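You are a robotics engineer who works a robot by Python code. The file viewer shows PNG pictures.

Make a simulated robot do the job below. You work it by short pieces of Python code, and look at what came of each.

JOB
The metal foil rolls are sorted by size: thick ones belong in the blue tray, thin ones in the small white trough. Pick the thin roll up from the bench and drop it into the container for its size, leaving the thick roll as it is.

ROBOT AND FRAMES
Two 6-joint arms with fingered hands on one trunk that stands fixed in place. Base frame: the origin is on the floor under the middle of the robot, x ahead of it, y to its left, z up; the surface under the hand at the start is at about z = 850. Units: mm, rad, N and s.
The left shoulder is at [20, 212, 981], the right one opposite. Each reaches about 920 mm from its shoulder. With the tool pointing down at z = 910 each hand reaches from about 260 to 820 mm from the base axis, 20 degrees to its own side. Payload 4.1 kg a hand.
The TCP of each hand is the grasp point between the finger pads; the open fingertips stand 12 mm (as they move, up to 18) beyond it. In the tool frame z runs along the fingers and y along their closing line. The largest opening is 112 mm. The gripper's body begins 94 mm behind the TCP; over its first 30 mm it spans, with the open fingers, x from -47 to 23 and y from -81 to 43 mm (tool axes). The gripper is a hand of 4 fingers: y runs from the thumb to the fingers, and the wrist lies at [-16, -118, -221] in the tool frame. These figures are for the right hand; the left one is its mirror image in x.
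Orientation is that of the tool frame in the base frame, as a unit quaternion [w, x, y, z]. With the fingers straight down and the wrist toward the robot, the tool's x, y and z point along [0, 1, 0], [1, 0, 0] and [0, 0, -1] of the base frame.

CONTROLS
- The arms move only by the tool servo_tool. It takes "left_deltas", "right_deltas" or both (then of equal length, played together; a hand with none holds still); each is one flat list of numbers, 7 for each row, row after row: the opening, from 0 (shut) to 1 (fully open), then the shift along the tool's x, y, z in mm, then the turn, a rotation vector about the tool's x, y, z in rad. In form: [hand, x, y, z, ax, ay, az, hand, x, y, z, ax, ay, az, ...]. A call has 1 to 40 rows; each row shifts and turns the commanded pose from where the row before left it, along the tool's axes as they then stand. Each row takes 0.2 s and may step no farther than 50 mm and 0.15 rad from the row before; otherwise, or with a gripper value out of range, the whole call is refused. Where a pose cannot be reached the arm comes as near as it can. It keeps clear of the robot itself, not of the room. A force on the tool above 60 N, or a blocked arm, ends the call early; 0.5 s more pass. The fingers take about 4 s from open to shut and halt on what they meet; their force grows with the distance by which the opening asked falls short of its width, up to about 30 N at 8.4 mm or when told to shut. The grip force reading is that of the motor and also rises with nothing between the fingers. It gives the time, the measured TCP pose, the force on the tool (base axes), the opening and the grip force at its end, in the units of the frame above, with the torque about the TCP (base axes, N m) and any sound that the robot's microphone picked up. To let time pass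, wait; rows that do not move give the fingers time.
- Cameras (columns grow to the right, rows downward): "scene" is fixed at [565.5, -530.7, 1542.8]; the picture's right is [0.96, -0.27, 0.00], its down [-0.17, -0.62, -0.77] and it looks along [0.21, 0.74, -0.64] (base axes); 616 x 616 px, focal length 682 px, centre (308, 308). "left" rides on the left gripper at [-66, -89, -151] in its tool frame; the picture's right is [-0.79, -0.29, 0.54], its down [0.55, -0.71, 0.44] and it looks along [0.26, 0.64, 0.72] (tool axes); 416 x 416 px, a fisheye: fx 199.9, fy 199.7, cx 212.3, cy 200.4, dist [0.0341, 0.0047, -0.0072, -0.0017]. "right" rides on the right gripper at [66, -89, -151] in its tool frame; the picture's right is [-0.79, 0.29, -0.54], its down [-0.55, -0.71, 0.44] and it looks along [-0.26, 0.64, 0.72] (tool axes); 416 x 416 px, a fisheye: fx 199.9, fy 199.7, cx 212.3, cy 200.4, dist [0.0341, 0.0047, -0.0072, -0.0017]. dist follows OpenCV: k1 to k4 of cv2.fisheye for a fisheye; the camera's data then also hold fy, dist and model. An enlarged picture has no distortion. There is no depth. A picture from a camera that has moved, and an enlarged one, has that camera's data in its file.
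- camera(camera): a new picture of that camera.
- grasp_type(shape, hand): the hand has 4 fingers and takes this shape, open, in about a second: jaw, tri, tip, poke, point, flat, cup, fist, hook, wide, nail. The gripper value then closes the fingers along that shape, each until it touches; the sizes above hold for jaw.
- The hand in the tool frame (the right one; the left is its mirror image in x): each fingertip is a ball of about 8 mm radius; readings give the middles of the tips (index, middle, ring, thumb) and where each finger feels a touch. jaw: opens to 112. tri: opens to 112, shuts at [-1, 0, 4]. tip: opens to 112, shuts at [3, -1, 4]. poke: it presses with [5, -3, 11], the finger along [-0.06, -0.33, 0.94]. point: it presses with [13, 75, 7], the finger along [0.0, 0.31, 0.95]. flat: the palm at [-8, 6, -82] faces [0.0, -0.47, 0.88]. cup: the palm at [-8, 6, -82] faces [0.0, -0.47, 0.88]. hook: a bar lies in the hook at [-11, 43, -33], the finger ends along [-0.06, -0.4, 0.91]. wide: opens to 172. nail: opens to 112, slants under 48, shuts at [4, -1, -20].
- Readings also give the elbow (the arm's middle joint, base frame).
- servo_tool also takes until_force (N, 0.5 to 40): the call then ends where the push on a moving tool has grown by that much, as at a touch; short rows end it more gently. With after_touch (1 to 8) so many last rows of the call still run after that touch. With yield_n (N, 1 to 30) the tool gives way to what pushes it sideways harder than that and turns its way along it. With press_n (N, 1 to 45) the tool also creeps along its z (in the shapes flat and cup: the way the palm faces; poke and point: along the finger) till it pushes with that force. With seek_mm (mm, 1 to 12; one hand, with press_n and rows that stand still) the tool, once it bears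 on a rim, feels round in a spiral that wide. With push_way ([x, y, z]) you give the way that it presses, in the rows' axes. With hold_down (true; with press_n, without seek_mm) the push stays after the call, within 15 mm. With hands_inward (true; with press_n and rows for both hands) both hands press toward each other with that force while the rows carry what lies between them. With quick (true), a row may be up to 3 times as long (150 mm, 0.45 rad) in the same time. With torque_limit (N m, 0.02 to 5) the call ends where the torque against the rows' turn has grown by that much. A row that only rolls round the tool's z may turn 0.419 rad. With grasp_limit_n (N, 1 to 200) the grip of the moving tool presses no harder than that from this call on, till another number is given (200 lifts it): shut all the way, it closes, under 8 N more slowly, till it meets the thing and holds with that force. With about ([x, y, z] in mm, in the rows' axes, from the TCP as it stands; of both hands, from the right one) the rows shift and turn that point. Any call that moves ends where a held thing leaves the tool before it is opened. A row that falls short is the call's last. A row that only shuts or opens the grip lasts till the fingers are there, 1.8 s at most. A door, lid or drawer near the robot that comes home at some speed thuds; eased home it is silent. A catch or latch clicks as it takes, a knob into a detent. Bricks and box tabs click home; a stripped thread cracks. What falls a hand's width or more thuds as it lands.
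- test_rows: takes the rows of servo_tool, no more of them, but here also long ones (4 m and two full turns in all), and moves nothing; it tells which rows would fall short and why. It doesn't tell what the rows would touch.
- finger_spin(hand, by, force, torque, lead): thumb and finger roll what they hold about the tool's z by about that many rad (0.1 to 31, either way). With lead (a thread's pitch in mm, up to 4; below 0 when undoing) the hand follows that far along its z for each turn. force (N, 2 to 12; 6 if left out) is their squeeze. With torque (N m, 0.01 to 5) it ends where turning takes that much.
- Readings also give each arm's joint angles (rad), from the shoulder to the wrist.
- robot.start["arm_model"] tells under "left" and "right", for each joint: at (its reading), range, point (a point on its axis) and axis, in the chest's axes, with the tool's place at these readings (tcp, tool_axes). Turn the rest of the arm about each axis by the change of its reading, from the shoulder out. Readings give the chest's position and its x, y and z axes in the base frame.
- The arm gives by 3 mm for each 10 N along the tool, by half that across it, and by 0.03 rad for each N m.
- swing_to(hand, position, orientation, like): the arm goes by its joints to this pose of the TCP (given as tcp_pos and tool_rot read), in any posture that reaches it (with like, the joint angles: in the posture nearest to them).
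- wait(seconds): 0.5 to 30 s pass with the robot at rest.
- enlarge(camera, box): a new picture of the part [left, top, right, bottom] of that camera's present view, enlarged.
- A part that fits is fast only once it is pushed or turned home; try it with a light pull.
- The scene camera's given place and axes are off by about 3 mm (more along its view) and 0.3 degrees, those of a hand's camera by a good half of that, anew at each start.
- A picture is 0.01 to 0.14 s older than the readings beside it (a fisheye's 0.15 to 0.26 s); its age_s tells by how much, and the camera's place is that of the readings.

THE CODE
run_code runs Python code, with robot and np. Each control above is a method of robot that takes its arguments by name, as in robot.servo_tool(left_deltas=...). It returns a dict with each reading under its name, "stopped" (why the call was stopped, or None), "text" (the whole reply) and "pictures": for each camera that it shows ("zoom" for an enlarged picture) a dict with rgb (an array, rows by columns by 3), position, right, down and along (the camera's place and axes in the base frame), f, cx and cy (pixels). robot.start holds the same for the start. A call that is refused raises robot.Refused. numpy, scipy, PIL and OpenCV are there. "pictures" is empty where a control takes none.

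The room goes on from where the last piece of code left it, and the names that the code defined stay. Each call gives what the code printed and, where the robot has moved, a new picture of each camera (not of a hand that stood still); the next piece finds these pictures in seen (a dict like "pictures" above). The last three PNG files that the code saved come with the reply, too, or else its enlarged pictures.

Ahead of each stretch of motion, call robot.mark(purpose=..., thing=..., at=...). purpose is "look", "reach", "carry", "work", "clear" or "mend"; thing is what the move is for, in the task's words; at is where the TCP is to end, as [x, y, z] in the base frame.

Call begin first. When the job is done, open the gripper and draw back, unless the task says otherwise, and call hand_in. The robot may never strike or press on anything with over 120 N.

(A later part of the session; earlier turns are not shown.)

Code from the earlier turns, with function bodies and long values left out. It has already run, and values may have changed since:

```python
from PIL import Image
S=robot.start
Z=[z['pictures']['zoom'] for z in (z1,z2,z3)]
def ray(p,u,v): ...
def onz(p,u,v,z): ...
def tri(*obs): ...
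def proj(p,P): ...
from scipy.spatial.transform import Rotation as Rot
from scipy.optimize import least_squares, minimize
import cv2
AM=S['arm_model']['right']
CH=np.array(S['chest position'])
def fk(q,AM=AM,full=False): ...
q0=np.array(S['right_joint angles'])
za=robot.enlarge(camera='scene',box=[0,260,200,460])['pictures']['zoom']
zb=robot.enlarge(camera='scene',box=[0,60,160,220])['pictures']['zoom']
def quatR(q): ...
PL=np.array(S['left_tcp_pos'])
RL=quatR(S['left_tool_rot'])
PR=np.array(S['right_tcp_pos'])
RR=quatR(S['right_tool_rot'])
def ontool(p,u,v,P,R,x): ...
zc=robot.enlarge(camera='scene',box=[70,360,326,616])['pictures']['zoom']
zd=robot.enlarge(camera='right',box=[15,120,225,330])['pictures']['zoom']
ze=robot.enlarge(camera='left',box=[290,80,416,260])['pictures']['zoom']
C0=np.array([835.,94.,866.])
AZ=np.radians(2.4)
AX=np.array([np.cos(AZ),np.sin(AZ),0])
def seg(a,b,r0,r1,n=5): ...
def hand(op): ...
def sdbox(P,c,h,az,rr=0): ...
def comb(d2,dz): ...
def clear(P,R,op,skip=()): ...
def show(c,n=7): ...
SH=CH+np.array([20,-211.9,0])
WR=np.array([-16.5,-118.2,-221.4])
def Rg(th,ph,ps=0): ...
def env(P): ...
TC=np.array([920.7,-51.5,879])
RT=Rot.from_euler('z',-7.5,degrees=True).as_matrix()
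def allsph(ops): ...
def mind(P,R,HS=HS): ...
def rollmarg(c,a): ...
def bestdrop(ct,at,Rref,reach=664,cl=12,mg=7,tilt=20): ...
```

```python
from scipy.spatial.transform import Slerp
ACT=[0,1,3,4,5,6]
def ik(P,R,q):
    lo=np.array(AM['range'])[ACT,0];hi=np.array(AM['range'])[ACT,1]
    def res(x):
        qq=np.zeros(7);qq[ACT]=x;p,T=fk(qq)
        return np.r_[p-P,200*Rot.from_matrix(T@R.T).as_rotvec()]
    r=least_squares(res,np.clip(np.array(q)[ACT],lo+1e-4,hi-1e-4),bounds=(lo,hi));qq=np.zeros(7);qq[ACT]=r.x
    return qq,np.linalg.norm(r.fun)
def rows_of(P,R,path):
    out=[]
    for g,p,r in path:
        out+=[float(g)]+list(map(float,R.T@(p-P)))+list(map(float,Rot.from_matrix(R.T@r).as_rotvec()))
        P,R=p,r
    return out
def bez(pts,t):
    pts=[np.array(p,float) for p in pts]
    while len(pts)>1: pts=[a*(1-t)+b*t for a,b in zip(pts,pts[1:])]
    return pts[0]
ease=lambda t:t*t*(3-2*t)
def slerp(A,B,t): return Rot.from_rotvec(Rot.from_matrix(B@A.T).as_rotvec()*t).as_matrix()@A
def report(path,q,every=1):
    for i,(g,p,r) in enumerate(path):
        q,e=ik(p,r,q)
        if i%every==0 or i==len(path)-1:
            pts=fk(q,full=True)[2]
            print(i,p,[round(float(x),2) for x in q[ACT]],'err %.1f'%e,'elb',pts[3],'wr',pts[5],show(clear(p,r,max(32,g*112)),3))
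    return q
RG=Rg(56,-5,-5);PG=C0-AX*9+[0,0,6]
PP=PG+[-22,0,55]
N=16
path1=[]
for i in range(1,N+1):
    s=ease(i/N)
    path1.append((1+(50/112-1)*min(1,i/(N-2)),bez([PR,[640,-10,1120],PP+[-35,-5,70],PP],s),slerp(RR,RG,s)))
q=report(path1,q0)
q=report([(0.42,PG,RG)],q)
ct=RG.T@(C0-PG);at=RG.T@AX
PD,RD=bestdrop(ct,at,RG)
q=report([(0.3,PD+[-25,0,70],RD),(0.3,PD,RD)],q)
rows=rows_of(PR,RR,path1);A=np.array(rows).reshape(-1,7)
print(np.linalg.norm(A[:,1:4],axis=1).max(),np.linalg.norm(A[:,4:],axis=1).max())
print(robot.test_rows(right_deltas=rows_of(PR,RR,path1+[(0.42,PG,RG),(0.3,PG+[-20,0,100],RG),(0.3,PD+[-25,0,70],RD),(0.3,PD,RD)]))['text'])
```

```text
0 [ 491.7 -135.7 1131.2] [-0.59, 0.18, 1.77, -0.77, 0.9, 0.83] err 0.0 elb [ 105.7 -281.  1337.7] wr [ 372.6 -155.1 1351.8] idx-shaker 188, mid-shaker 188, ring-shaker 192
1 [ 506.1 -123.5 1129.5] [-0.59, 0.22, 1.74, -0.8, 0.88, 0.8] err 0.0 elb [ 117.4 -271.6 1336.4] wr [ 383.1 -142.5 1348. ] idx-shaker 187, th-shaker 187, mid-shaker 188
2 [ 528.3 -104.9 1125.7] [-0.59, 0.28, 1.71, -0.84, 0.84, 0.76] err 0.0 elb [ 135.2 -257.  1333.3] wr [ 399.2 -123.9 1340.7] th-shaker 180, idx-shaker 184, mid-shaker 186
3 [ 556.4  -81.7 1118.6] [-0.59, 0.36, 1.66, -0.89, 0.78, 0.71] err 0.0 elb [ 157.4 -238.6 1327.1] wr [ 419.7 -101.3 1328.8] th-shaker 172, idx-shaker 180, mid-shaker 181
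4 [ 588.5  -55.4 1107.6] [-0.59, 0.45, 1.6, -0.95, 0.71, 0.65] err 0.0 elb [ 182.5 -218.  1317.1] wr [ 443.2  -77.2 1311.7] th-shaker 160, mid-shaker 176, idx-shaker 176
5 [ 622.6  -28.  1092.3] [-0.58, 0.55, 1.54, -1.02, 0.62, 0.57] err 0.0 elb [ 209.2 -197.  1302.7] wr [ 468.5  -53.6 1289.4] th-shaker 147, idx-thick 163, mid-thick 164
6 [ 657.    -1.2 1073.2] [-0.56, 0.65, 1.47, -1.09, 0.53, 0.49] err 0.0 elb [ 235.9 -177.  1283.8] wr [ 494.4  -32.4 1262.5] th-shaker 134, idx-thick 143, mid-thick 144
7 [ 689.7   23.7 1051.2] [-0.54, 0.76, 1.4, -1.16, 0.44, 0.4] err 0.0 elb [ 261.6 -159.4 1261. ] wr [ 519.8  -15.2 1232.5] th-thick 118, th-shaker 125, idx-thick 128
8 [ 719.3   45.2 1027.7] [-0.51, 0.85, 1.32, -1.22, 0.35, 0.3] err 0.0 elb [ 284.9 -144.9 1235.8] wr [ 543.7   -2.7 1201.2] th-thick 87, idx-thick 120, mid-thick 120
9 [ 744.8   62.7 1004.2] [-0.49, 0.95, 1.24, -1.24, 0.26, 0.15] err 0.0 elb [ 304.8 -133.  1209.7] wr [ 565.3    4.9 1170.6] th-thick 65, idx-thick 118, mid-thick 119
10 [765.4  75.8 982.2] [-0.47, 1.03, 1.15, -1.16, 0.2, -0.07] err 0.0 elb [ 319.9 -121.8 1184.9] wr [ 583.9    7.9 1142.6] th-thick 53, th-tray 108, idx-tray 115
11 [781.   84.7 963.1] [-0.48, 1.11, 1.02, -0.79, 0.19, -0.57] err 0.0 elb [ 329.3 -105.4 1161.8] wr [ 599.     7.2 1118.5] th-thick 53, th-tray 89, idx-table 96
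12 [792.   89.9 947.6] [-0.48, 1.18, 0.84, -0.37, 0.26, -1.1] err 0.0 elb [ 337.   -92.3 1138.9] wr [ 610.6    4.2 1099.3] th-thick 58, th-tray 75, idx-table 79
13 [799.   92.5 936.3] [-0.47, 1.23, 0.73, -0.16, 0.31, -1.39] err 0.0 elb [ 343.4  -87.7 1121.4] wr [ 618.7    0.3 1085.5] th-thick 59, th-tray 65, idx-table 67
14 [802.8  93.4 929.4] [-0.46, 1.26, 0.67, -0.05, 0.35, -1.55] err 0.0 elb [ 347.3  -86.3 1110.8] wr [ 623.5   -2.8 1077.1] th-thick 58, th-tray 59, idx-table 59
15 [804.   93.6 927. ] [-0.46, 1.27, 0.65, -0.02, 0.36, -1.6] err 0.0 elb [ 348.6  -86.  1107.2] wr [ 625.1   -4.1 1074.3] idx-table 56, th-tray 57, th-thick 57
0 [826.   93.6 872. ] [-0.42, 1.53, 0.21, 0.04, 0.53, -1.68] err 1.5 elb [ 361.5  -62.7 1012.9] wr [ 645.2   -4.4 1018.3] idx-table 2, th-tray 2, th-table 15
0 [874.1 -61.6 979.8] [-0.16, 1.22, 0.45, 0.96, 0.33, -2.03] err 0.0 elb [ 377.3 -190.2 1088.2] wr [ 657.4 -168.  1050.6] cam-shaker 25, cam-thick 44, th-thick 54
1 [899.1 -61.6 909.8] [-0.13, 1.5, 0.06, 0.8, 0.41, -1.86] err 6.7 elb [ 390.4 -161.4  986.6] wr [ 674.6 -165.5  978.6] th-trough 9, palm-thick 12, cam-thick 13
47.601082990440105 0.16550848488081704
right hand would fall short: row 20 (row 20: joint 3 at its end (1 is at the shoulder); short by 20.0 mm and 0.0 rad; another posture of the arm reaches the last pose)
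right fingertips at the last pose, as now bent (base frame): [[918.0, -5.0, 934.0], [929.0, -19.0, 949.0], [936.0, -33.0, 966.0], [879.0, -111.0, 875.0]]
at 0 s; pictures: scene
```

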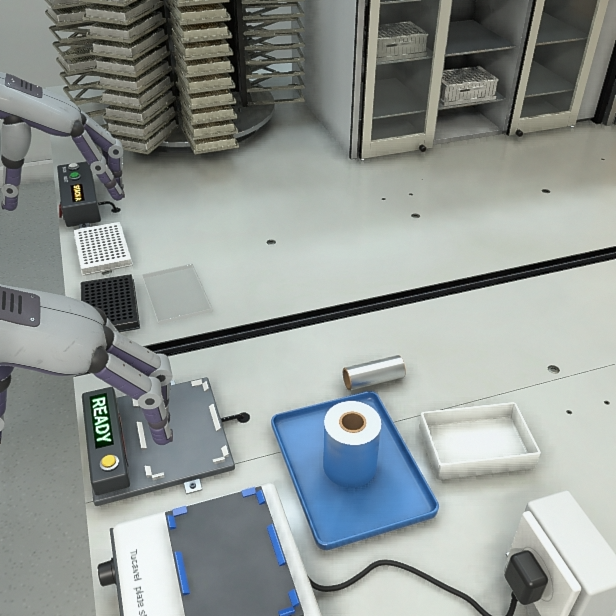

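```python
def fkall(q):
    R=np.eye(3);t=np.zeros(3);pts=[];axs=[]
    for i in range(7):
        a=np.array(AM['axis'][i]);p=np.array(AM['point'][i])
        pts.append(R@p+t+CH);axs.append(R@a)
        if i==2: continue
        Ri=cv2.Rodrigues(a/np.linalg.norm(a)*(q[i]-AM['at'][i]))[0]
        t=t+R@(p-Ri@p);R=R@Ri
    return R@np.array(AM['tcp'])+t+CH,R@np.array(AM['tool_axes']).T,np.array(pts),np.array(axs)
def armsph(pts,axs):
    fe=pts[4]+axs[4]*((pts[5]-pts[4])@axs[4]);u=(pts[5]-fe)/62.6
    return np.array(seg(pts[3],pts[4],50,45,3)+seg(pts[4],fe,42,42,6)+seg(fe-u*10,pts[5]+u*15,42,42,4)),fe
def jac(q):
    P,R,pts,axs=fkall(q)
    J=np.array([np.r_[np.cross(axs[i],P-pts[i])/300,axs[i]] for i in ACT]).T
    return np.linalg.svd(J)[1][-1]*np.sign(np.linalg.det(J))
def Q(x): q=np.zeros(7);q[ACT]=x;return q
def armclear(q):
    P,R,pts,axs=fkall(q);A,fe=armsph(pts,axs)
    return {k:float((d-A[:,3]).min()) for k,d in env(A[:,:3]).items()},fe
def desc(q,ct,at,op=48):
    P,R,pts,axs=fkall(q);a=R@at;ac,fe=armclear(q)
    print('  q',[round(float(x),2) for x in q[ACT]],'sig %.3f'%jac(q),'P',P,'c',P+R@ct,'az/el',np.degrees([np.arctan2(a[1],a[0]),np.arcsin(a[2])]),'y',np.round(R[:,1]*100))
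    print('    marg',rollmarg(P+R@ct,a),'wr',pts[5],'fe',fe,show(clear(P,R,op),5),'| arm',{k:round(v) for k,v in ac.items() if v<60})
def bestdropq(ct,at,x0,cl=12,mg=7,tilt=20,sig=0.012,sgn=1):
    def f(x):
        P,R,_,_=fkall(Q(x/100));return (P+R@ct)[2]+20*(R@at)[2]**2
    def g(x):
        q=Q(x/100);P,R,pts,axs=fkall(q);m,zb=rollmarg(P+R@ct,R@at);A,fe=armsph(pts,axs)
        return np.r_[1000*(sgn*jac(q)-sig),mind(P,R)-np.array([5,cl,cl,4,cl,cl,cl]),mind(np.zeros(3),np.eye(3),A)-20,m-mg,zb-856,100*(np.sin(np.radians(tilt))-abs((R@at)[2]))]
    bd=[(100*(a+.1),100*(b-.1)) for a,b in np.array(AM['range'])[ACT]]
    r=minimize(f,np.array(x0,float)*100,constraints={'type':'ineq','fun':g},bounds=bd,method='SLSQP',options={'maxiter':150})
    return Q(r.x/100),g(r.x).min()
print('start sig',jac(q0));sg=np.sign(jac(q0))
for x0 in ([-0.15,1.25,0.5,0.8,0.4,-1.9],[-0.15,1.25,0.6,-2.3,-0.4,1.2],[-0.15,1.25,0.6,-1.5,-0.3,0.4],[-0.15,1.25,0.6,-0.3,0.3,-0.8]):
    q,v=bestdropq(ct,at,x0,sgn=sg);print(x0,round(v,2));desc(q,ct,at)
print('pick')
for x0 in ([-0.42,1.4,0.5,0,0.5,-1.6],[-0.42,1.4,0.5,-2.7,-0.5,1.2],[-0.42,1.4,0.5,2.7,-0.5,1.8]):
    q,e=ik(PG,RG,Q(x0));print(e);desc(q,ct,at)
```

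```text
start sig 0.28774002397372367
[-0.15, 1.25, 0.5, 0.8, 0.4, -1.9] -0.0
  q [-0.23, 1.44, 0.29, -0.03, 0.08, -0.6] sig 0.012 P [901.5 -54.9 943.1] c [910.2 -54.  936.7] az/el [-27.9 -20. ] y [61. 42. 67.]
    marg (array([ 7. , 27.2,  7. , 14.7]), np.float64(907.4973730879824)) wr [ 673.6 -128.9 1019.5] fe [ 658.9  -71.1 1038.4] cam-thick 12, th-trough 36, th-thick 37, wrist-thick 39, wrist-shaker 46 | arm {'shaker': 46}
[-0.15, 1.25, 0.6, -2.3, -0.4, 1.2] -0.0
  q [-0.11, 1.46, 0.29, -2.76, -0.08, 1.88] sig 0.022 P [901.9 -49.6 949.1] c [910.6 -50.6 942.8] az/el [-33.6 -12.9] y [62. 54. 57.]
    marg (array([ 7. , 27.3,  7. ,  7.8]), np.float64(917.8673412289276)) wr [ 670.6  -95.  1037.1] fe [ 672.8 -142.   995.7] cam-thick 12, th-thick 39, th-trough 45, wrist-thick 46, palm-thick 56 | arm {'shaker': 20}
[-0.15, 1.25, 0.6, -1.5, -0.3, 0.4] -0.0
  q [-0.09, 1.45, 0.29, -2.76, -0.3, 0.83] sig 0.017 P [898.5 -64.2 934.8] c [908.6 -66.2 931.4] az/el [-7.5 15.6] y [ 26.  95. -17.]
    marg (array([ 7. , 27.2,  7. , 39.4]), np.float64(904.8552010487152)) wr [ 672.7 -106.9 1036.9] fe [ 673.9 -153.9  995.5] palm-thick 13, th-thick 15, cam-thick 25, cam-shaker 29, idx-thick 34 | arm {'shaker': 20}
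[-0.15, 1.25, 0.6, -0.3, 0.3, -0.8] -0.0
  q [-0.23, 1.44, 0.29, -0.03, 0.08, -0.6] sig 0.012 P [901.5 -54.9 943.1] c [910.2 -54.  936.7] az/el [-27.9 -20. ] y [61. 42. 67.]
    marg (array([ 7. , 27.2,  7. , 14.7]), np.float64(907.4973722078716)) wr [ 673.6 -128.9 1019.5] fe [ 658.9  -71.1 1038.4] cam-thick 12, th-trough 36, th-thick 37, wrist-thick 39, wrist-shaker 46 | arm {'shaker': 46}
pick
1.522177483320996
  q [-0.42, 1.53, 0.21, 0.04, 0.53, -1.68] sig 0.000 P [824.9  93.3 871.9] c [833.9  93.6 866. ] az/el [2.3 0.3] y [  5. 100.  -9.]
    marg (array([ -87.2,  122.8,  149.1, -116. ]), np.float64(849.4998548780414)) wr [ 645.2   -4.4 1018.3] fe [ 620.4   48.7 1040.5] idx-table 1, th-tray 2, th-table 15, mid-table 18, cam-reader 27 | arm {}
4.838004353855525e-13
  q [-0.23, 1.45, 0.49, -2.7, -0.38, 0.96] sig -0.033 P [826.   93.6 872. ] c [835.  94. 866.] az/el [2.4 0. ] y [  5. 100.  -9.]
    marg (array([ -86.2,  121.8,  149.5, -116.6]), np.float64(849.6993422123536)) wr [ 647.1   -4.1 1019.3] fe [650.7 -49.3 976.1] idx-table 1, th-tray 2, th-table 15, mid-table 18, cam-tray 28 | arm {'thick': 37, 'shaker': 4}
41.02267185326184
  q [-0.3, 1.37, 0.61, 2.86, -0.21, 1.69] sig -0.119 P [811.8  95.9 871.4] c [821.1  94.3 866.1] az/el [-6.7  4.3] y [ 21.  97. -15.]
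    marg (array([ -98.9,  136.6,  154.2, -109. ]), np.float64(846.8086772781692)) wr [ 610.1   39.8 1010.7] fe [ 634.6  -17.7 1006.6] idx-table -1, th-tray 3, cam-reader 14, mid-table 16, th-table 17 | arm {'shaker': 51}
at 0 s; pictures: none, as the robot has not moved
```

```python
res={}
for dx,th,ph,ps in [(-20,56,-8,-5),(-20,58,-8,0),(-25,54,-8,-5),(-25,56,-8,0),(-25,52,-8,-12),(-25,60,-8,-5),(-29,52,-8,-5),(-29,56,-8,0)]:
    R=Rg(th,ph,ps);P=C0+AX*dx+[0,0,7.5]
    c_=R.T@(C0-P);a_=R.T@AX
    q,e=ik(P,R,Q([-0.42,1.4,0.6,0,0.5,-1.6]))
    print((dx,th,ph,ps),'err %.1f'%e);desc(q,c_,a_,44)
    qd,v=bestdropq(c_,a_,[-0.2,1.3,0.5,0.5,0.3,-1.6],sig=0.016,tilt=15);print('  drop',round(v,2));desc(qd,c_,a_,44)
    res[dx,th,ph,ps]=(q,qd)
```

```text
(-20, 56, -8, -5) err 0.0
  q [-0.43, 1.4, 0.52, -0.06, 0.38, -1.61] sig 0.094 P [815.   93.2 873.5] c [835.  94. 866.] az/el [2.4 0. ] y [  4.  99. -14.]
    marg (array([ -86.2,  121.8,  149.5, -116.6]), np.float64(849.6994860381518)) wr [ 636.5    3.3 1026.1] fe [ 609.    57.3 1041.9] idx-table 2, th-tray 4, mid-table 18, th-table 18, cam-reader 31 | arm {}
  drop -0.0
  q [-0.17, 1.46, 0.14, 0.6, 0.37, -1.63] sig 0.016 P [889.5 -57.4 915.3] c [909.2 -58.9 907.3] az/el [-18.4  -6.5] y [41. 76. 51.]
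    marg (array([ 7. , 27.8,  7. , 24.7]), np.float64(886.6028049166293)) wr [ 673.8 -155.  1000.3] fe [ 665.9 -119.  1050.9] th-trough 12, cam-thick 12, th-thick 12, cam-shaker 18, palm-thick 19 | arm {'shaker': 20}
(-20, 58, -8, 0) err 0.0
  q [-0.41, 1.4, 0.47, 0.17, 0.44, -1.9] sig 0.108 P [815.   93.2 873.5] c [835.  94. 866.] az/el [2.4 0. ] y [ -4.  99. -14.]
    marg (array([ -86.2,  121.8,  149.5, -116.6]), np.float64(849.6994839418614)) wr [ 640.3  -13.  1020. ] fe [ 618.7   38.  1049.2] idx-table 2, th-tray 4, th-table 18, mid-table 18, cam-reader 28 | arm {'shaker': 57}
  drop -0.0
  q [-0.17, 1.46, 0.13, 0.63, 0.37, -1.72] sig 0.018 P [890.3 -55.4 919.3] c [909.7 -57.7 910.5] az/el [-20.4  -8.4] y [37. 79. 49.]
    marg (array([ 7. , 27.3,  7. , 22.3]), np.float64(888.4255691028318)) wr [ 673.6 -153.5 1000.7] fe [ 665.8 -119.3 1052.6] cam-thick 12, th-thick 12, th-trough 17, palm-thick 19, cam-shaker 19 | arm {'shaker': 20}
(-25, 54, -8, -5) err 0.0
  q [-0.44, 1.4, 0.51, -0.07, 0.42, -1.58] sig 0.091 P [810.   93.  873.5] c [835.  94. 866.] az/el [2.4 0. ] y [  4.  99. -14.]
    marg (array([ -86.2,  121.8,  149.5, -116.6]), np.float64(849.6995687300848)) wr [ 636.4    3.7 1032.1] fe [ 608.7   57.7 1047.4] idx-table 2, th-tray 4, mid-table 18, th-table 18, cam-reader 36 | arm {}
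  drop -0.0
  q [-0.17, 1.46, 0.14, 0.59, 0.38, -1.49] sig 0.016 P [885.7 -54.9 911.4] c [909.7 -58.1 901.6] az/el [-20.  -10.5] y [46. 69. 56.]
    marg (array([ 7. , 27.1,  7. , 22.9]), np.float64(878.1641829105348)) wr [ 674.1 -157.8 1000.2] fe [ 666.3 -121.2 1050.4] th-trough 9, cam-thick 12, th-thick 12, cam-shaker 14, palm-thick 21 | arm {'shaker': 20}
(-25, 56, -8, 0) err 0.0
  q [-0.41, 1.39, 0.47, 0.14, 0.47, -1.85] sig 0.105 P [810.   93.  873.5] c [835.  94. 866.] az/el [2.4 0. ] y [ -4.  99. -14.]
    marg (array([ -86.2,  121.8,  149.5, -116.6]), np.float64(849.6995634096777)) wr [ 640.   -12.1 1026.1] fe [ 617.5   39.4 1053.7] idx-table 2, th-tray 4, mid-table 18, th-table 18, cam-reader 32 | arm {}
  drop -0.2
  q [-0.26, 1.43, 0.26, 0.03, 0.33, -1.44] sig 0.016 P [885.6 -49.5 923.3] c [909.7 -56.6 916.5] az/el [-21.9   0.6] y [36. 91. 18.]
    marg (array([ 7. , 27.4,  7.1, 20.2]), np.float64(899.7735385767467)) wr [ 670.2 -115.2 1035.4] fe [ 654.3  -59.  1058. ] cam-thick 12, th-thick 13, cam-shaker 15, palm-thick 28, th-trough 30 | arm {'shaker': 59}
(-25, 52, -8, -12) err 0.0
  q [-0.46, 1.41, 0.55, -0.39, 0.39, -1.17] sig 0.054 P [810.   93.  873.5] c [835.  94. 866.] az/el [2.4 0. ] y [ 17.  98. -14.]
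    marg (array([ -86.2,  121.8,  149.5, -116.6]), np.float64(849.699580713827)) wr [ 632.    25.5 1037.8] fe [ 598.    77.9 1033.7] idx-table 2, th-tray 4, mid-table 17, th-table 18, ring-table 35 | arm {}
  drop -0.0
  q [-0.17, 1.46, 0.14, 0.56, 0.38, -1.41] sig 0.016 P [884.5 -55.8 908.3] c [909.2 -57.6 900.2] az/el [-16.9  -6.7] y [49. 66. 57.]
    marg (array([ 7. , 28.1,  9.3, 24.5]), np.float64(879.2993890552963)) wr [ 674.3 -159.1  999.9] fe [ 666.5 -121.2 1049.2] th-trough 6, cam-thick 12, th-thick 12, cam-shaker 14, palm-thick 22 | arm {'shaker': 20}
(-25, 60, -8, -5) err 0.0
  q [-0.44, 1.32, 0.76, -0.11, 0.16, -1.6] sig 0.067 P [810.   93.  873.5] c [835.  94. 866.] az/el [2.4 0. ] y [  4.  99. -14.]
    marg (array([ -86.2,  121.8,  149.5, -116.6]), np.float64(849.6995662483117)) wr [ 622.2    1.7 1013.7] fe [ 593.    55.5 1027. ] idx-table 2, th-tray 4, cam-reader 17, th-table 18, mid-table 19 | arm {}
  drop -0.0
  q [-0.17, 1.46, 0.15, 0.53, 0.37, -1.47] sig 0.016 P [886.3 -58.2 909.4] c [909.5 -60.  897.6] az/el [-17.2 -15. ] y [46. 71. 54.]
    marg (array([ 7. , 26.9,  7. , 26.7]), np.float64(871.411193060593)) wr [ 674.2 -156.9 1001.6] fe [ 666.  -117.7 1049.8] th-trough 6, th-thick 12, cam-thick 12, cam-shaker 15, palm-thick 20 | arm {'shaker': 22}
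(-29, 52, -8, -5) err 0.0
  q [-0.44, 1.41, 0.46, -0.07, 0.49, -1.56] sig 0.077 P [806.   92.8 873.5] c [835.  94. 866.] az/el [2.4 0. ] y [  4.  99. -14.]
    marg (array([ -86.2,  121.8,  149.5, -116.6]), np.float64(849.6996397022839)) wr [ 637.5    4.1 1037.8] fe [ 609.8   58.1 1053.2] idx-table 2, th-tray 4, mid-table 17, th-table 18, ring-table 35 | arm {}
  drop -0.0
  q [-0.16, 1.46, 0.14, 0.59, 0.39, -1.38] sig 0.016 P [882.8 -52.7 909.7] c [910.  -57.4 897.9] az/el [-21.4 -13.8] y [50. 63. 59.]
    marg (array([ 7. , 26.8,  7. , 21.4]), np.float64(872.4355092815755)) wr [ 674.3 -160.3 1000.2] fe [ 666.7 -123.7 1050.4] th-trough 8, cam-thick 12, th-thick 12, cam-shaker 13, palm-thick 24 | arm {'shaker': 20}
(-29, 56, -8, 0) err 0.0
  q [-0.41, 1.36, 0.55, 0.15, 0.43, -1.86] sig 0.132 P [806.   92.8 873.5] c [835.  94. 866.] az/el [2.4 0. ] y [ -4.  99. -14.]
    marg (array([ -86.2,  121.8,  149.5, -116.6]), np.float64(849.6996285061081)) wr [ 636.   -12.3 1026.1] fe [ 613.9   39.2 1054.1] idx-table 2, th-tray 4, mid-table 18, th-table 18, cam-reader 31 | arm {}
  drop -0.0
  q [-0.16, 1.45, 0.13, 0.65, 0.42, -1.56] sig 0.018 P [883.2 -53.3 913.3] c [909.9 -57.8 900.6] az/el [-20.7 -15. ] y [43. 71. 56.]
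    marg (array([ 7. , 26.7,  7. , 22.4]), np.float64(874.3279421343219)) wr [ 674.2 -162.5 1000.8] fe [ 667.  -128.9 1053.2] th-trough 11, th-thick 12, cam-shaker 12, cam-thick 16, palm-thick 23 | arm {'shaker': 20}
at 0 s; pictures: none, as the robot has not moved
```

```python
RG=Rg(55,-8,-5);PG=C0-AX*25+[0,0,7.5]
PP=PG+[-15,0,45]
N=19
path1=[]
for i in range(1,N+1):
    s=ease(i/N)
    path1.append((1+(48/112-1)*min(1,i/(N-3)),bez([PR,[660,-10,1125],PP+[-22,-2,70],PP],s),slerp(RR,RG,s)))
def report(path,q,every=1):
    for i,(g,p,r) in enumerate(path):
        q,e=ik(p,r,q)
        if i%every==0 or i==len(path)-1:
            print(i,p,[round(float(x),2) for x in q[ACT]],'err %.1f sig %.3f'%(e,jac(q)),show(clear(p,r,max(32,g*112)),3),'arm %.0f'%min(armclear(q)[0].values()))
    return q
q=report(path1,q0)
rows=rows_of(PR,RR,path1);A=np.array(rows).reshape(-1,7)
print(np.linalg.norm(A[:,1:4],axis=1).max(),np.linalg.norm(A[:,4:],axis=1).max())
PD,RD,_,_=fkall(res[-25,54,-8,-5][1])
print(robot.test_rows(right_deltas=rows_of(PR,RR,path1+[(0.42,PG,RG),(0.3,PG+[-20,0,100],RG),(0.3,PD+[-20,0,70],RD),(0.3,PD+[-5,0,10],RD),(0.3,PD,RD)]))['text'])
```

```text
0 [ 490.7 -137.  1131.4] [-0.58, 0.18, 1.77, -0.77, 0.91, 0.83] err 0.0 sig 0.285 idx-shaker 188, mid-shaker 188, ring-shaker 192 arm 371
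1 [ 502.4 -128.1 1130.6] [-0.59, 0.21, 1.74, -0.78, 0.89, 0.8] err 0.0 sig 0.277 idx-shaker 187, mid-shaker 188, th-shaker 190 arm 365
2 [ 520.5 -114.4 1128.6] [-0.59, 0.26, 1.7, -0.81, 0.86, 0.77] err 0.0 sig 0.265 th-shaker 184, idx-shaker 186, mid-shaker 187 arm 355
3 [ 543.6  -96.7 1124.5] [-0.59, 0.33, 1.65, -0.83, 0.83, 0.71] err 0.0 sig 0.249 th-shaker 179, idx-shaker 183, mid-shaker 185 arm 343
4 [ 570.2  -76.2 1117.8] [-0.59, 0.41, 1.6, -0.87, 0.78, 0.65] err 0.0 sig 0.230 th-shaker 171, idx-shaker 179, mid-shaker 181 arm 327
5 [ 598.9  -53.7 1107.8] [-0.59, 0.49, 1.53, -0.9, 0.73, 0.58] err 0.0 sig 0.208 th-shaker 161, mid-shaker 176, idx-shaker 176 arm 309
6 [ 628.4  -30.5 1094.4] [-0.58, 0.58, 1.47, -0.94, 0.66, 0.5] err 0.0 sig 0.184 th-shaker 149, idx-thick 162, mid-thick 163 arm 290
7 [ 657.4   -7.5 1078. ] [-0.57, 0.67, 1.4, -0.98, 0.6, 0.41] err 0.0 sig 0.159 th-shaker 138, idx-thick 144, mid-thick 146 arm 269
8 [ 684.8   14.3 1059. ] [-0.56, 0.76, 1.33, -1.01, 0.53, 0.3] err 0.0 sig 0.135 th-shaker 128, th-thick 128, idx-thick 130 arm 249
9 [ 709.7   34.  1038.3] [-0.54, 0.84, 1.27, -1.04, 0.46, 0.19] err 0.0 sig 0.111 th-thick 100, idx-thick 119, mid-thick 120 arm 229
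10 [ 731.5   51.1 1017. ] [-0.53, 0.92, 1.2, -1.04, 0.39, 0.06] err 0.0 sig 0.089 th-thick 77, idx-thick 114, mid-thick 115 arm 207
11 [749.9  65.1 996.1] [-0.51, 0.99, 1.14, -1.01, 0.33, -0.11] err 0.0 sig 0.069 th-thick 60, idx-thick 114, mid-thick 115 arm 185
12 [764.6  75.9 976.6] [-0.5, 1.06, 1.07, -0.92, 0.28, -0.32] err 0.0 sig 0.055 th-thick 52, th-tray 103, idx-tray 107 arm 168
13 [775.9  83.6 959.3] [-0.5, 1.12, 0.99, -0.75, 0.26, -0.6] err 0.0 sig 0.050 th-thick 52, th-tray 87, idx-table 91 arm 160
14 [784.   88.5 944.8] [-0.49, 1.17, 0.9, -0.54, 0.27, -0.9] err 0.0 sig 0.061 th-thick 56, th-tray 73, idx-table 75 arm 154
15 [789.4  91.2 933.4] [-0.48, 1.2, 0.82, -0.36, 0.3, -1.16] err 0.0 sig 0.081 th-thick 59, th-tray 63, idx-table 63 arm 138
16 [792.7  92.5 925.2] [-0.48, 1.23, 0.77, -0.24, 0.32, -1.34] err 0.0 sig 0.101 idx-table 54, th-tray 55, th-thick 58 arm 126
17 [794.5  92.9 920.2] [-0.47, 1.24, 0.74, -0.17, 0.33, -1.45] err 0.0 sig 0.114 idx-table 48, th-tray 51, th-thick 57 arm 119
18 [795.   93.  918.5] [-0.47, 1.25, 0.74, -0.15, 0.34, -1.49] err 0.0 sig 0.119 idx-table 46, th-tray 50, th-thick 57 arm 116
40.4798169055847 0.14119069858224556
every row is in reach
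right fingertips at the last pose, as now bent (base frame): [[912.0, -2.0, 939.0], [923.0, -18.0, 951.0], [931.0, -35.0, 965.0], [858.0, -99.0, 875.0]]
at 0 s; pictures: scene
```

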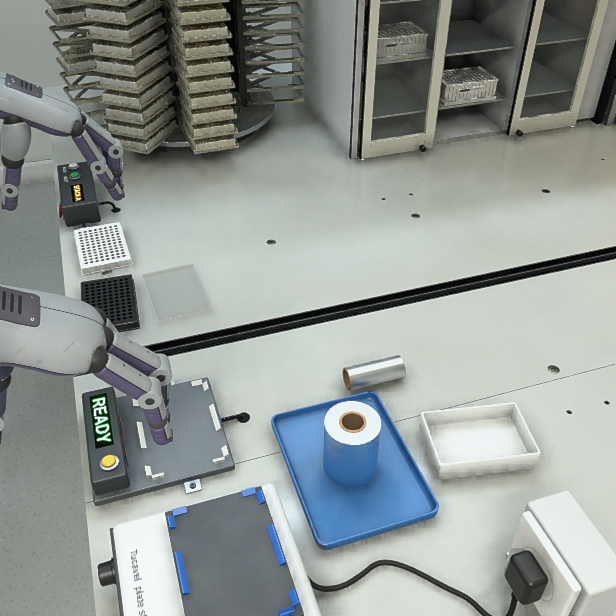

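```python
robot.mark(purpose='reach',thing='thin foil roll',at=[float(x) for x in PG])
r=robot.servo_tool(right_deltas=rows)
print(r['text'])
Pc,Rc=PP.copy(),RG.copy()
def err(r):
    P=np.array(r['right_tcp_pos']);R=quatR(r['right_tool_rot'])
    print('pos err',P-Pc,'rot err deg',np.degrees(Rot.from_matrix(R@Rc.T).as_rotvec()))
    print('tips',P+np.array(r['right_fingertips'])@R.T)
    return P,R
Pm,Rm=err(r)
```

```text
time_s: 4.3
left_tcp_pos: [473.3, 258.8, 1112.5]
left_tool_rot: [0.0, 0.698, 0.716, 0.0]
left_force: [0.1, -0.4, -0.3]
left_wrist_torque: [0.03, 0.03, -0.01]
left_opening: 111.4
left_grasp_force: 0.0
left_shape: jaw
left_fingertips: [[-11.6, 63.4, 3.7], [11.0, 64.5, 4.2], [33.3, 63.9, 0.2], [0.5, -64.1, 1.8]]
left_joint angles: [-0.328, 0.028, 0.0, 1.873, -0.703, 0.806, 0.621]
left_elbow: [63.1, 326.1, 1333.5]
right_tcp_pos: [795.5, 93.9, 918.6]
right_tool_rot: [0.457, -0.014, 0.886, -0.07]
right_force: [0.0, -0.8, -0.4]
right_wrist_torque: [0.01, -0.01, 0.0]
right_opening: 47.2
right_grasp_force: 0.0
right_shape: jaw
right_fingertips: [[8.9, 31.5, 4.4], [-11.2, 32.4, 3.7], [-30.5, 31.4, 0.4], [0.5, -33.7, 2.7]]
right_joint angles: [-0.468, 1.251, 0.0, 0.716, -0.131, 0.354, -1.508]
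right_elbow: [344.2, -85.0, 1116.9]
right joints allow a turn about the tool's z of: [0.0, -0.175]
chest position: [-0.1, 0.7, 980.5]
chest axes: [[1.0, 0.0, -0.0001], [0.0, 1.0, 0.0], [0.0001, 0.0, 1.0]]
pos err [0.5 0.9 0.1] rot err deg [0.1 0.3 0.3]
tips [[795.1 123.8 904.6]
 [806.3 126.6 921.1]
 [814.8 127.6 938.7]
 [796.1  60.2 921.3]]
at 4 s; pictures: scene, right
```

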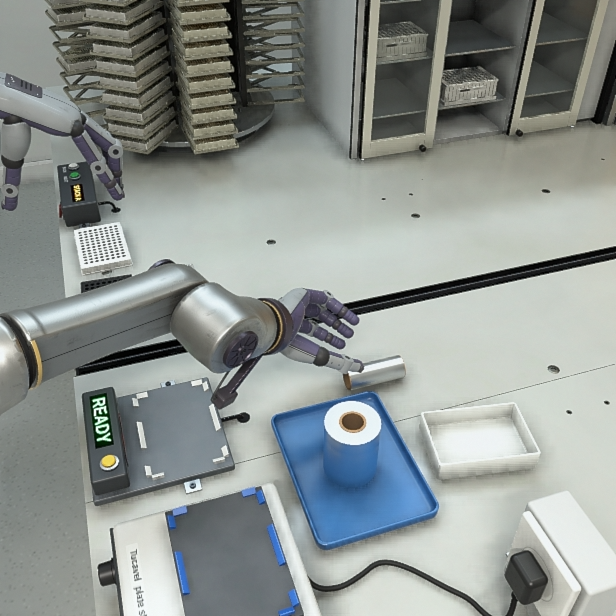

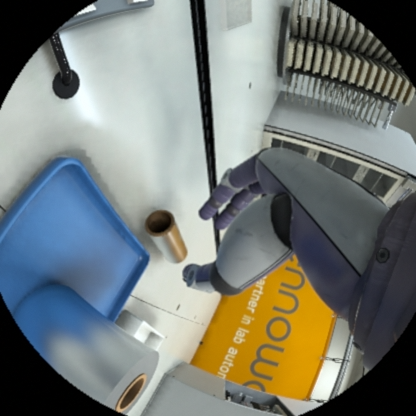

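```python
h1=robot.enlarge(camera='right',box=[120,175,240,295])['pictures']['zoom']
s1=robot.enlarge(camera='scene',box=[150,220,410,480])['pictures']['zoom']
l1=robot.enlarge(camera='left',box=[240,60,400,220])['pictures']['zoom']
def circ(c,a,rad,n=60):
    u=np.cross(a,[0.01,0.02,1]);u/=np.linalg.norm(u);v=np.cross(a,u);t=np.linspace(0,2*np.pi,n)
    return c+rad*(np.outer(np.cos(t),u)+np.outer(np.sin(t),v))
def overlay(p,name,curves=(),sph=(),k=2):
    im=cv2.resize(np.ascontiguousarray(p['rgb']),None,fx=k,fy=k,interpolation=cv2.INTER_CUBIC)
    for c in curves: cv2.polylines(im,[np.int32(np.round(proj(p,c)*k))],False,(255,0,0),1)
    for s in sph:
        z=(s[:3]-p['position'])@p['along']
        if z>20: cv2.circle(im,tuple(int(v) for v in proj(p,s[:3])*k),int(k*p['f']*s[3]/z),(0,255,0),1)
    Image.fromarray(im).save(name)
cur=[circ(C0-AX*40.5,AX,16.3),circ(C0+AX*40.5,AX,16.3)]
tips=np.c_[Pm+np.array(r['right_fingertips'])@Rm.T,np.full(4,8)]
qm=np.array(r['right_joint angles']);Pf,Rf,pts,axs=fkall(qm);print(Pf-Pm)
hs=allsph([47]);W=np.c_[Pm+hs[:,:3]@Rm.T,hs[:,3]]
overlay(h1,'a.png',cur,tips);overlay(s1,'b.png',cur,np.vstack([tips,W[-10:],armsph(pts,axs)[0]]));overlay(l1,'c.png',cur,np.vstack([tips,W[-5:]]))
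```

```text
[-0.3 -0.3  0.4]
at 4 s; pictures: a.png, b.png, c.png
```

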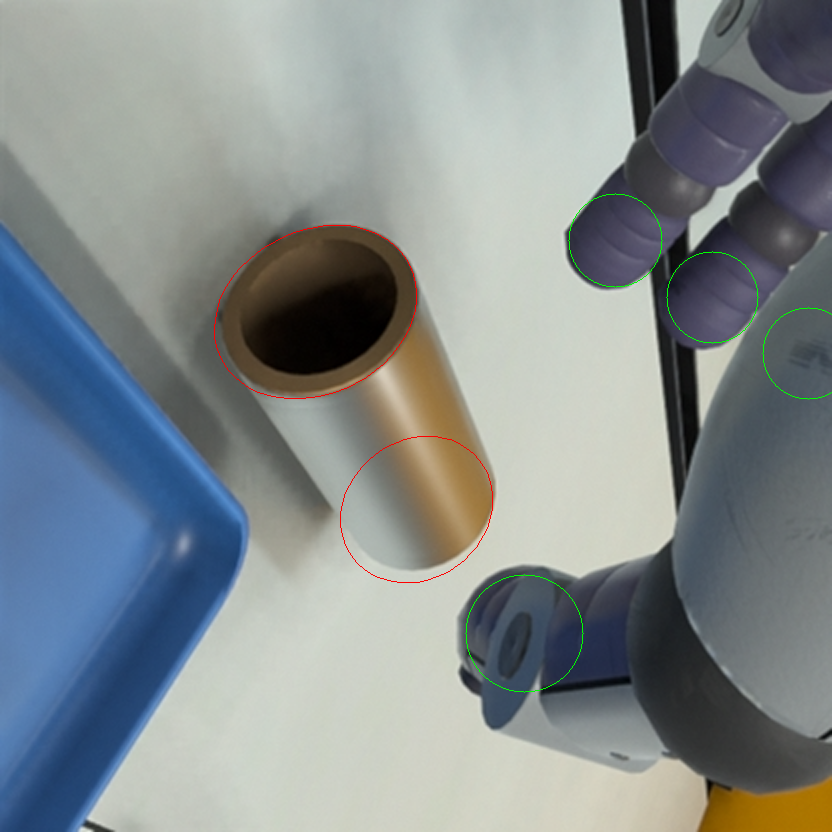

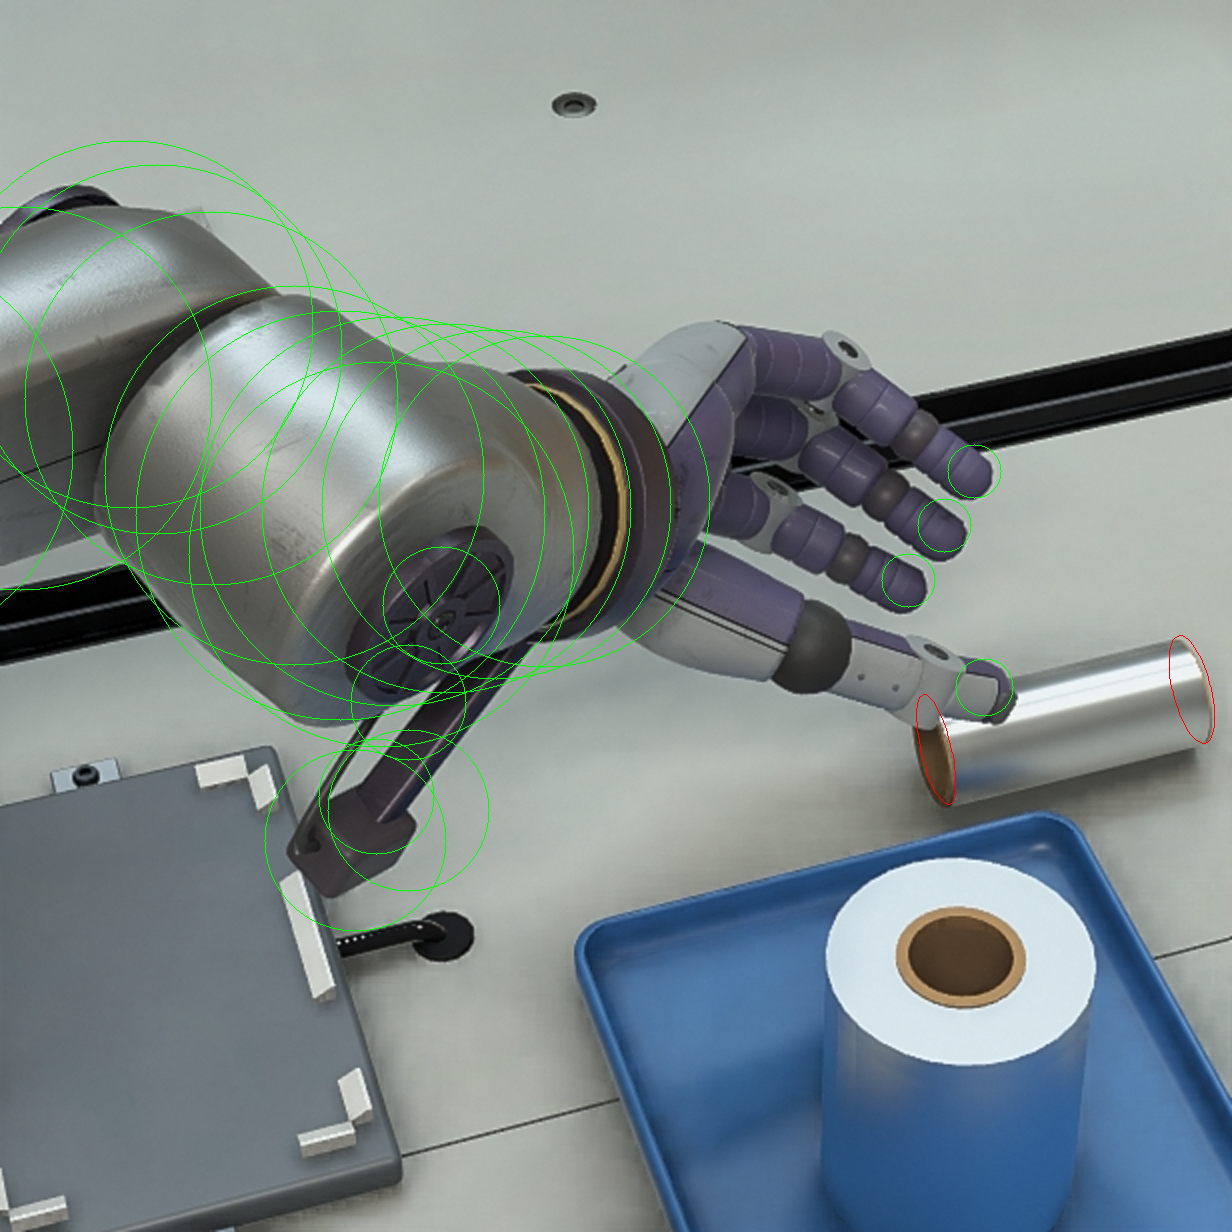

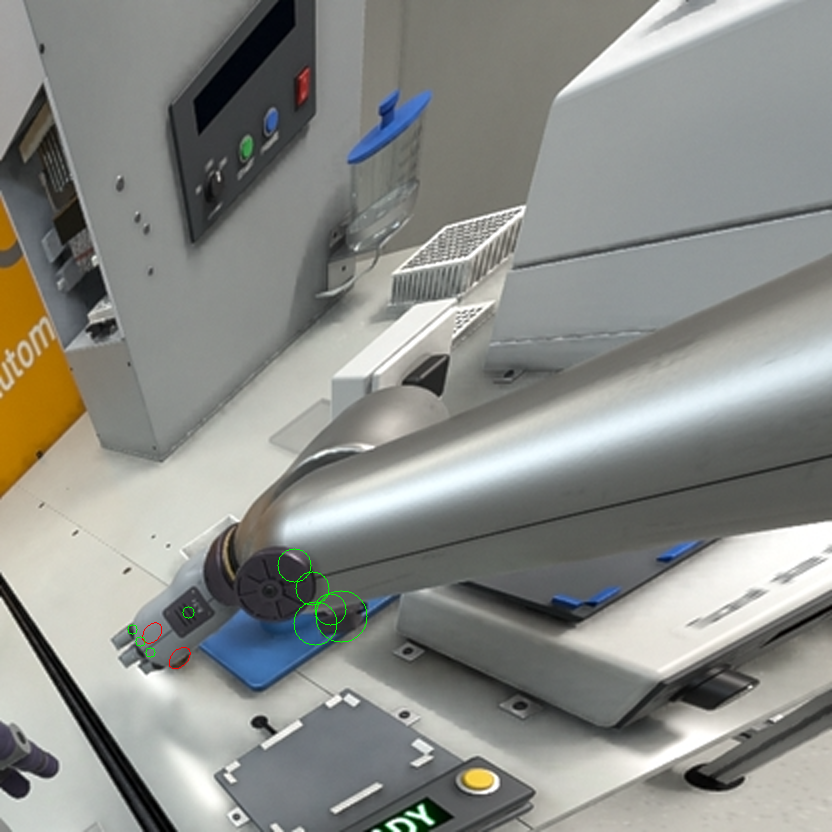

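```python
def dpoly(pts,poly):
    a=poly[:-1];b=poly[1:];out=[]
    for p in pts:
        t=np.clip(((p-a)*(b-a)).sum(1)/((b-a)**2).sum(1),0,1);d=p-(a+(b-a)*t[:,None]);i=np.argmin((d**2).sum(1))
        out.append(np.linalg.norm(d[i])*np.sign(d[i]@(p-poly.mean(0))))
    return np.array(out)
def hull(p,c,a,L,rad):
    uv=proj(p,np.vstack([circ(c-a*L/2,a,rad,90),circ(c+a*L/2,a,rad,90)]))
    from scipy.spatial import ConvexHull
    h=ConvexHull(uv).vertices;return uv[np.r_[h,h[0]]]
obs=[(h1,np.array([(222,322),(415,290),(335,226),(300,393),(250,262),(385,358),(395,245),(243,372)])/2,np.array([(495,495),(415,569),(460,555),(370,555),(262,402),(330,505),(440,345),(488,460)])/2,200),
     (Z[0],np.array([(135,265),(127,285),(170,394),(176,365),(162,298),(140,358)]),np.array([(200,250),(400,204),(250,374),(450,326),(481,288),(465,222),(440,195),(473,319)]),950)]
def resf(x):
    a=np.array([np.cos(x[3]),np.sin(x[3]),0]);out=[]
    for k,(p,ne,si,dist) in enumerate(obs):
        c=x[:3]+(x[6:9] if k else 0);sc=dist/p['f']
        out+=list(dpoly(ne,proj(p,circ(c-a*x[4]/2,a,x[5]-.2,90)))*sc/.4)+list(dpoly(si,hull(p,c,a,x[4],x[5]))*sc/.4)
    return np.r_[out,x[6:9]/2.5]
f=least_squares(resf,[835,94,866,AZ,81,16.2,0,0,0],x_scale=[1,1,1,.01,1,1,1,1,1])
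print(f.x,np.degrees(f.x[3]),np.abs(f.fun).max())
print('tray rim outer',[onz(h1,u/2,v/2,864) for u,v in [(0,220),(120,357),(235,490),(248,530)]])
print('tray rim outer z862',[onz(h1,u/2,v/2,862) for u,v in [(0,220),(120,357),(235,490),(248,530)]])
for n,(u,v),T in zip('imt',[(612,243),(708,302)],tips):
    o,d=ray(h1,u/2,v/2);print(n,o+d*((T[:3]-o)@d)-T[:3])
h2=robot.enlarge(camera='right',box=[35,50,105,120])['pictures']['zoom']
overlay(h2,'a.png')
a=np.array([np.cos(f.x[3]),np.sin(f.x[3]),0])
overlay(h1,'b.png',[circ(f.x[:3]-a*f.x[4]/2,a,f.x[5]),circ(f.x[:3]+a*f.x[4]/2,a,f.x[5])],np.c_[tips[:,:3]+PG-PP,tips[:,3]])
```

```text
[840.3  97.6 863.2   0.1  81.6  16.4  -4.7  -0.9  -1.4] 3.08187900813319 1.8757438441410024
tray rim outer [array([734.5,  60.3, 864. ]), array([766.3,  62.6, 864. ]), array([811.2,  65.6, 864. ]), array([822.5,  63.7, 864. ])]
tray rim outer z862 [array([736.5,  61.2, 862. ]), array([769. ,  63.5, 862. ]), array([814.7,  66.6, 862. ]), array([826.2,  64.6, 862. ])]
i [ 0.3 -0.6 -0.3]
m [ 0.4 -0.9 -0.4]
at 4 s; pictures: a.png, b.png
```

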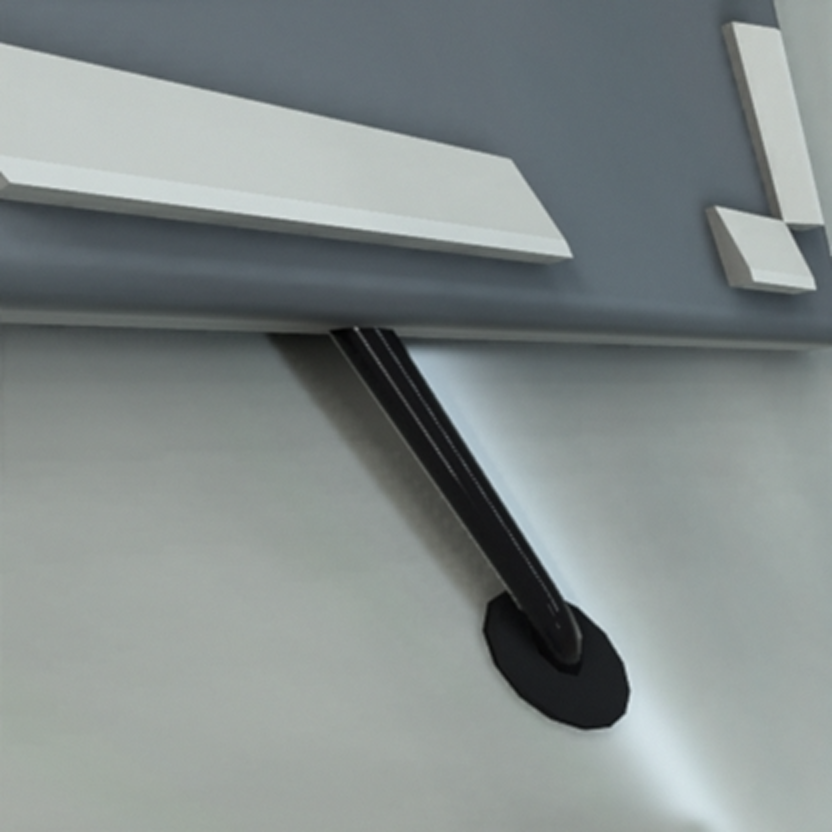

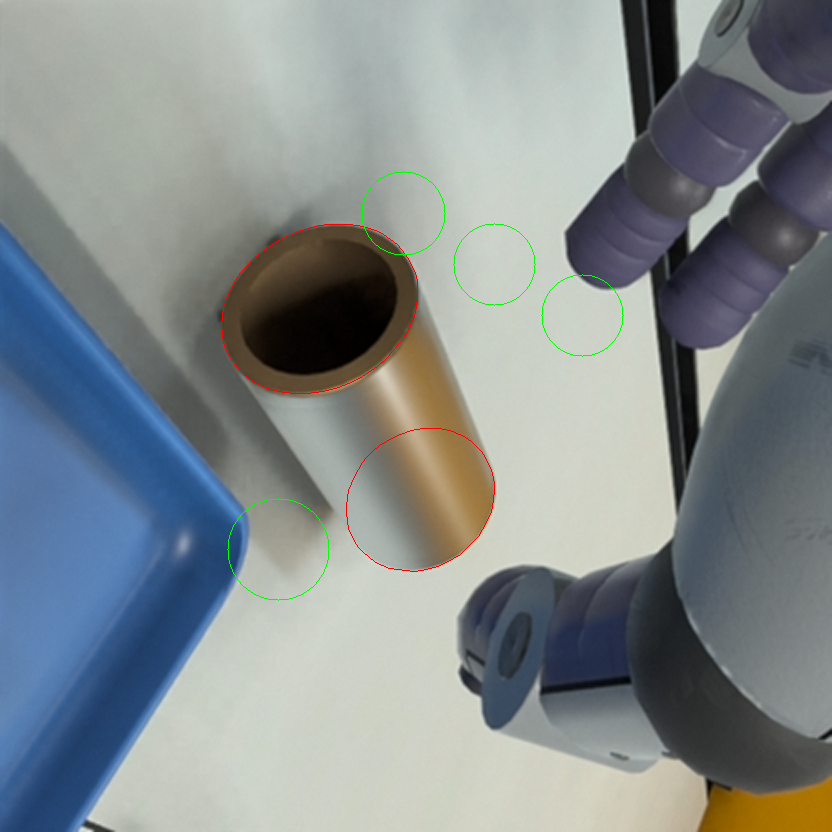

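```python
C0=np.array([836.8,96.6,865.6]);AZ=np.radians(3.0);AX=np.array([np.cos(AZ),np.sin(AZ),0])
def gaps(P,R,T):
    W=P+np.array(T)@R.T;d=W-C0;s=d@AX;return np.linalg.norm(d-np.outer(s,AX),axis=1)-24.2,s,W[:,2]
PG=np.array([811.5,95.6,873.6])
print(gaps(PG+(Pm-Pc),Rm,r['right_fingertips']))
N=6
path=[(48/112,bez([Pc,Pc+[8,1.5,-15],PG+[-3,0,15],PG],i/N),RG) for i in range(1,N+1)]
robot.mark(purpose='reach',thing='thin foil roll',at=[float(x) for x in PG])
r=robot.servo_tool(right_deltas=rows_of(Pc,Rc,path),until_force=4)
Pc=PG.copy()
def brief(r): print('\n'.join(l for l in r['text'].split('\n') if not l.startswith(('left','chest'))),r['stopped'])
brief(r);Pm,Rm=err(r);print(gaps(Pm,Rm,r['right_fingertips']))
h1=robot.enlarge(camera='right',box=[135,175,255,295])['pictures']['zoom']
s1=robot.enlarge(camera='scene',box=[300,310,420,430])['pictures']['zoom']
cur=[circ(C0-AX*40.5,AX,16.2),circ(C0+AX*40.5,AX,16.2)]
tips=np.c_[Pm+np.array(r['right_fingertips'])@Rm.T,np.full(4,8)]
overlay(h1,'a.png',cur,tips);overlay(s1,'b.png',cur,tips,k=1)
```

```text
(array([ 7.5, 10.7, 19.9, 10. ]), array([-23.6, -12.3,  -3.8, -26. ]), array([859.7, 876.2, 893.8, 876.4]))
time_s: 6.6
right_tcp_pos: [811.3, 96.7, 873.8]
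right_tool_rot: [0.456, -0.013, 0.887, -0.071]
right_force: [-0.2, -0.6, 0.7]
right_wrist_torque: [-0.01, 0.01, -0.01]
right_opening: 47.2
right_grasp_force: 0.0
right_shape: jaw
right_fingertips: [[8.9, 31.5, 4.4], [-11.2, 32.4, 3.7], [-30.5, 31.4, 0.4], [0.5, -33.7, 2.7]]
right_joint angles: [-0.44, 1.405, 0.0, 0.497, -0.061, 0.417, -1.592]
right_elbow: [355.6, -72.0, 1058.9]
right joints allow a turn about the tool's z of: [0.175, 0.0] None
pos err [-0.2  1.1  0.2] rot err deg [0.1 0.4 0.1]
tips [[811.  126.6 859.7]
 [822.2 129.3 876.3]
 [830.7 130.4 893.9]
 [811.8  63.  876.5]]
(array([ 7.6, 10.9, 20.1,  9.8]), array([-24.2, -12.9,  -4.3, -26.7]), array([859.7, 876.3, 893.9, 876.5]))
at 7 s; pictures: scene, right, a.png, b.png
```

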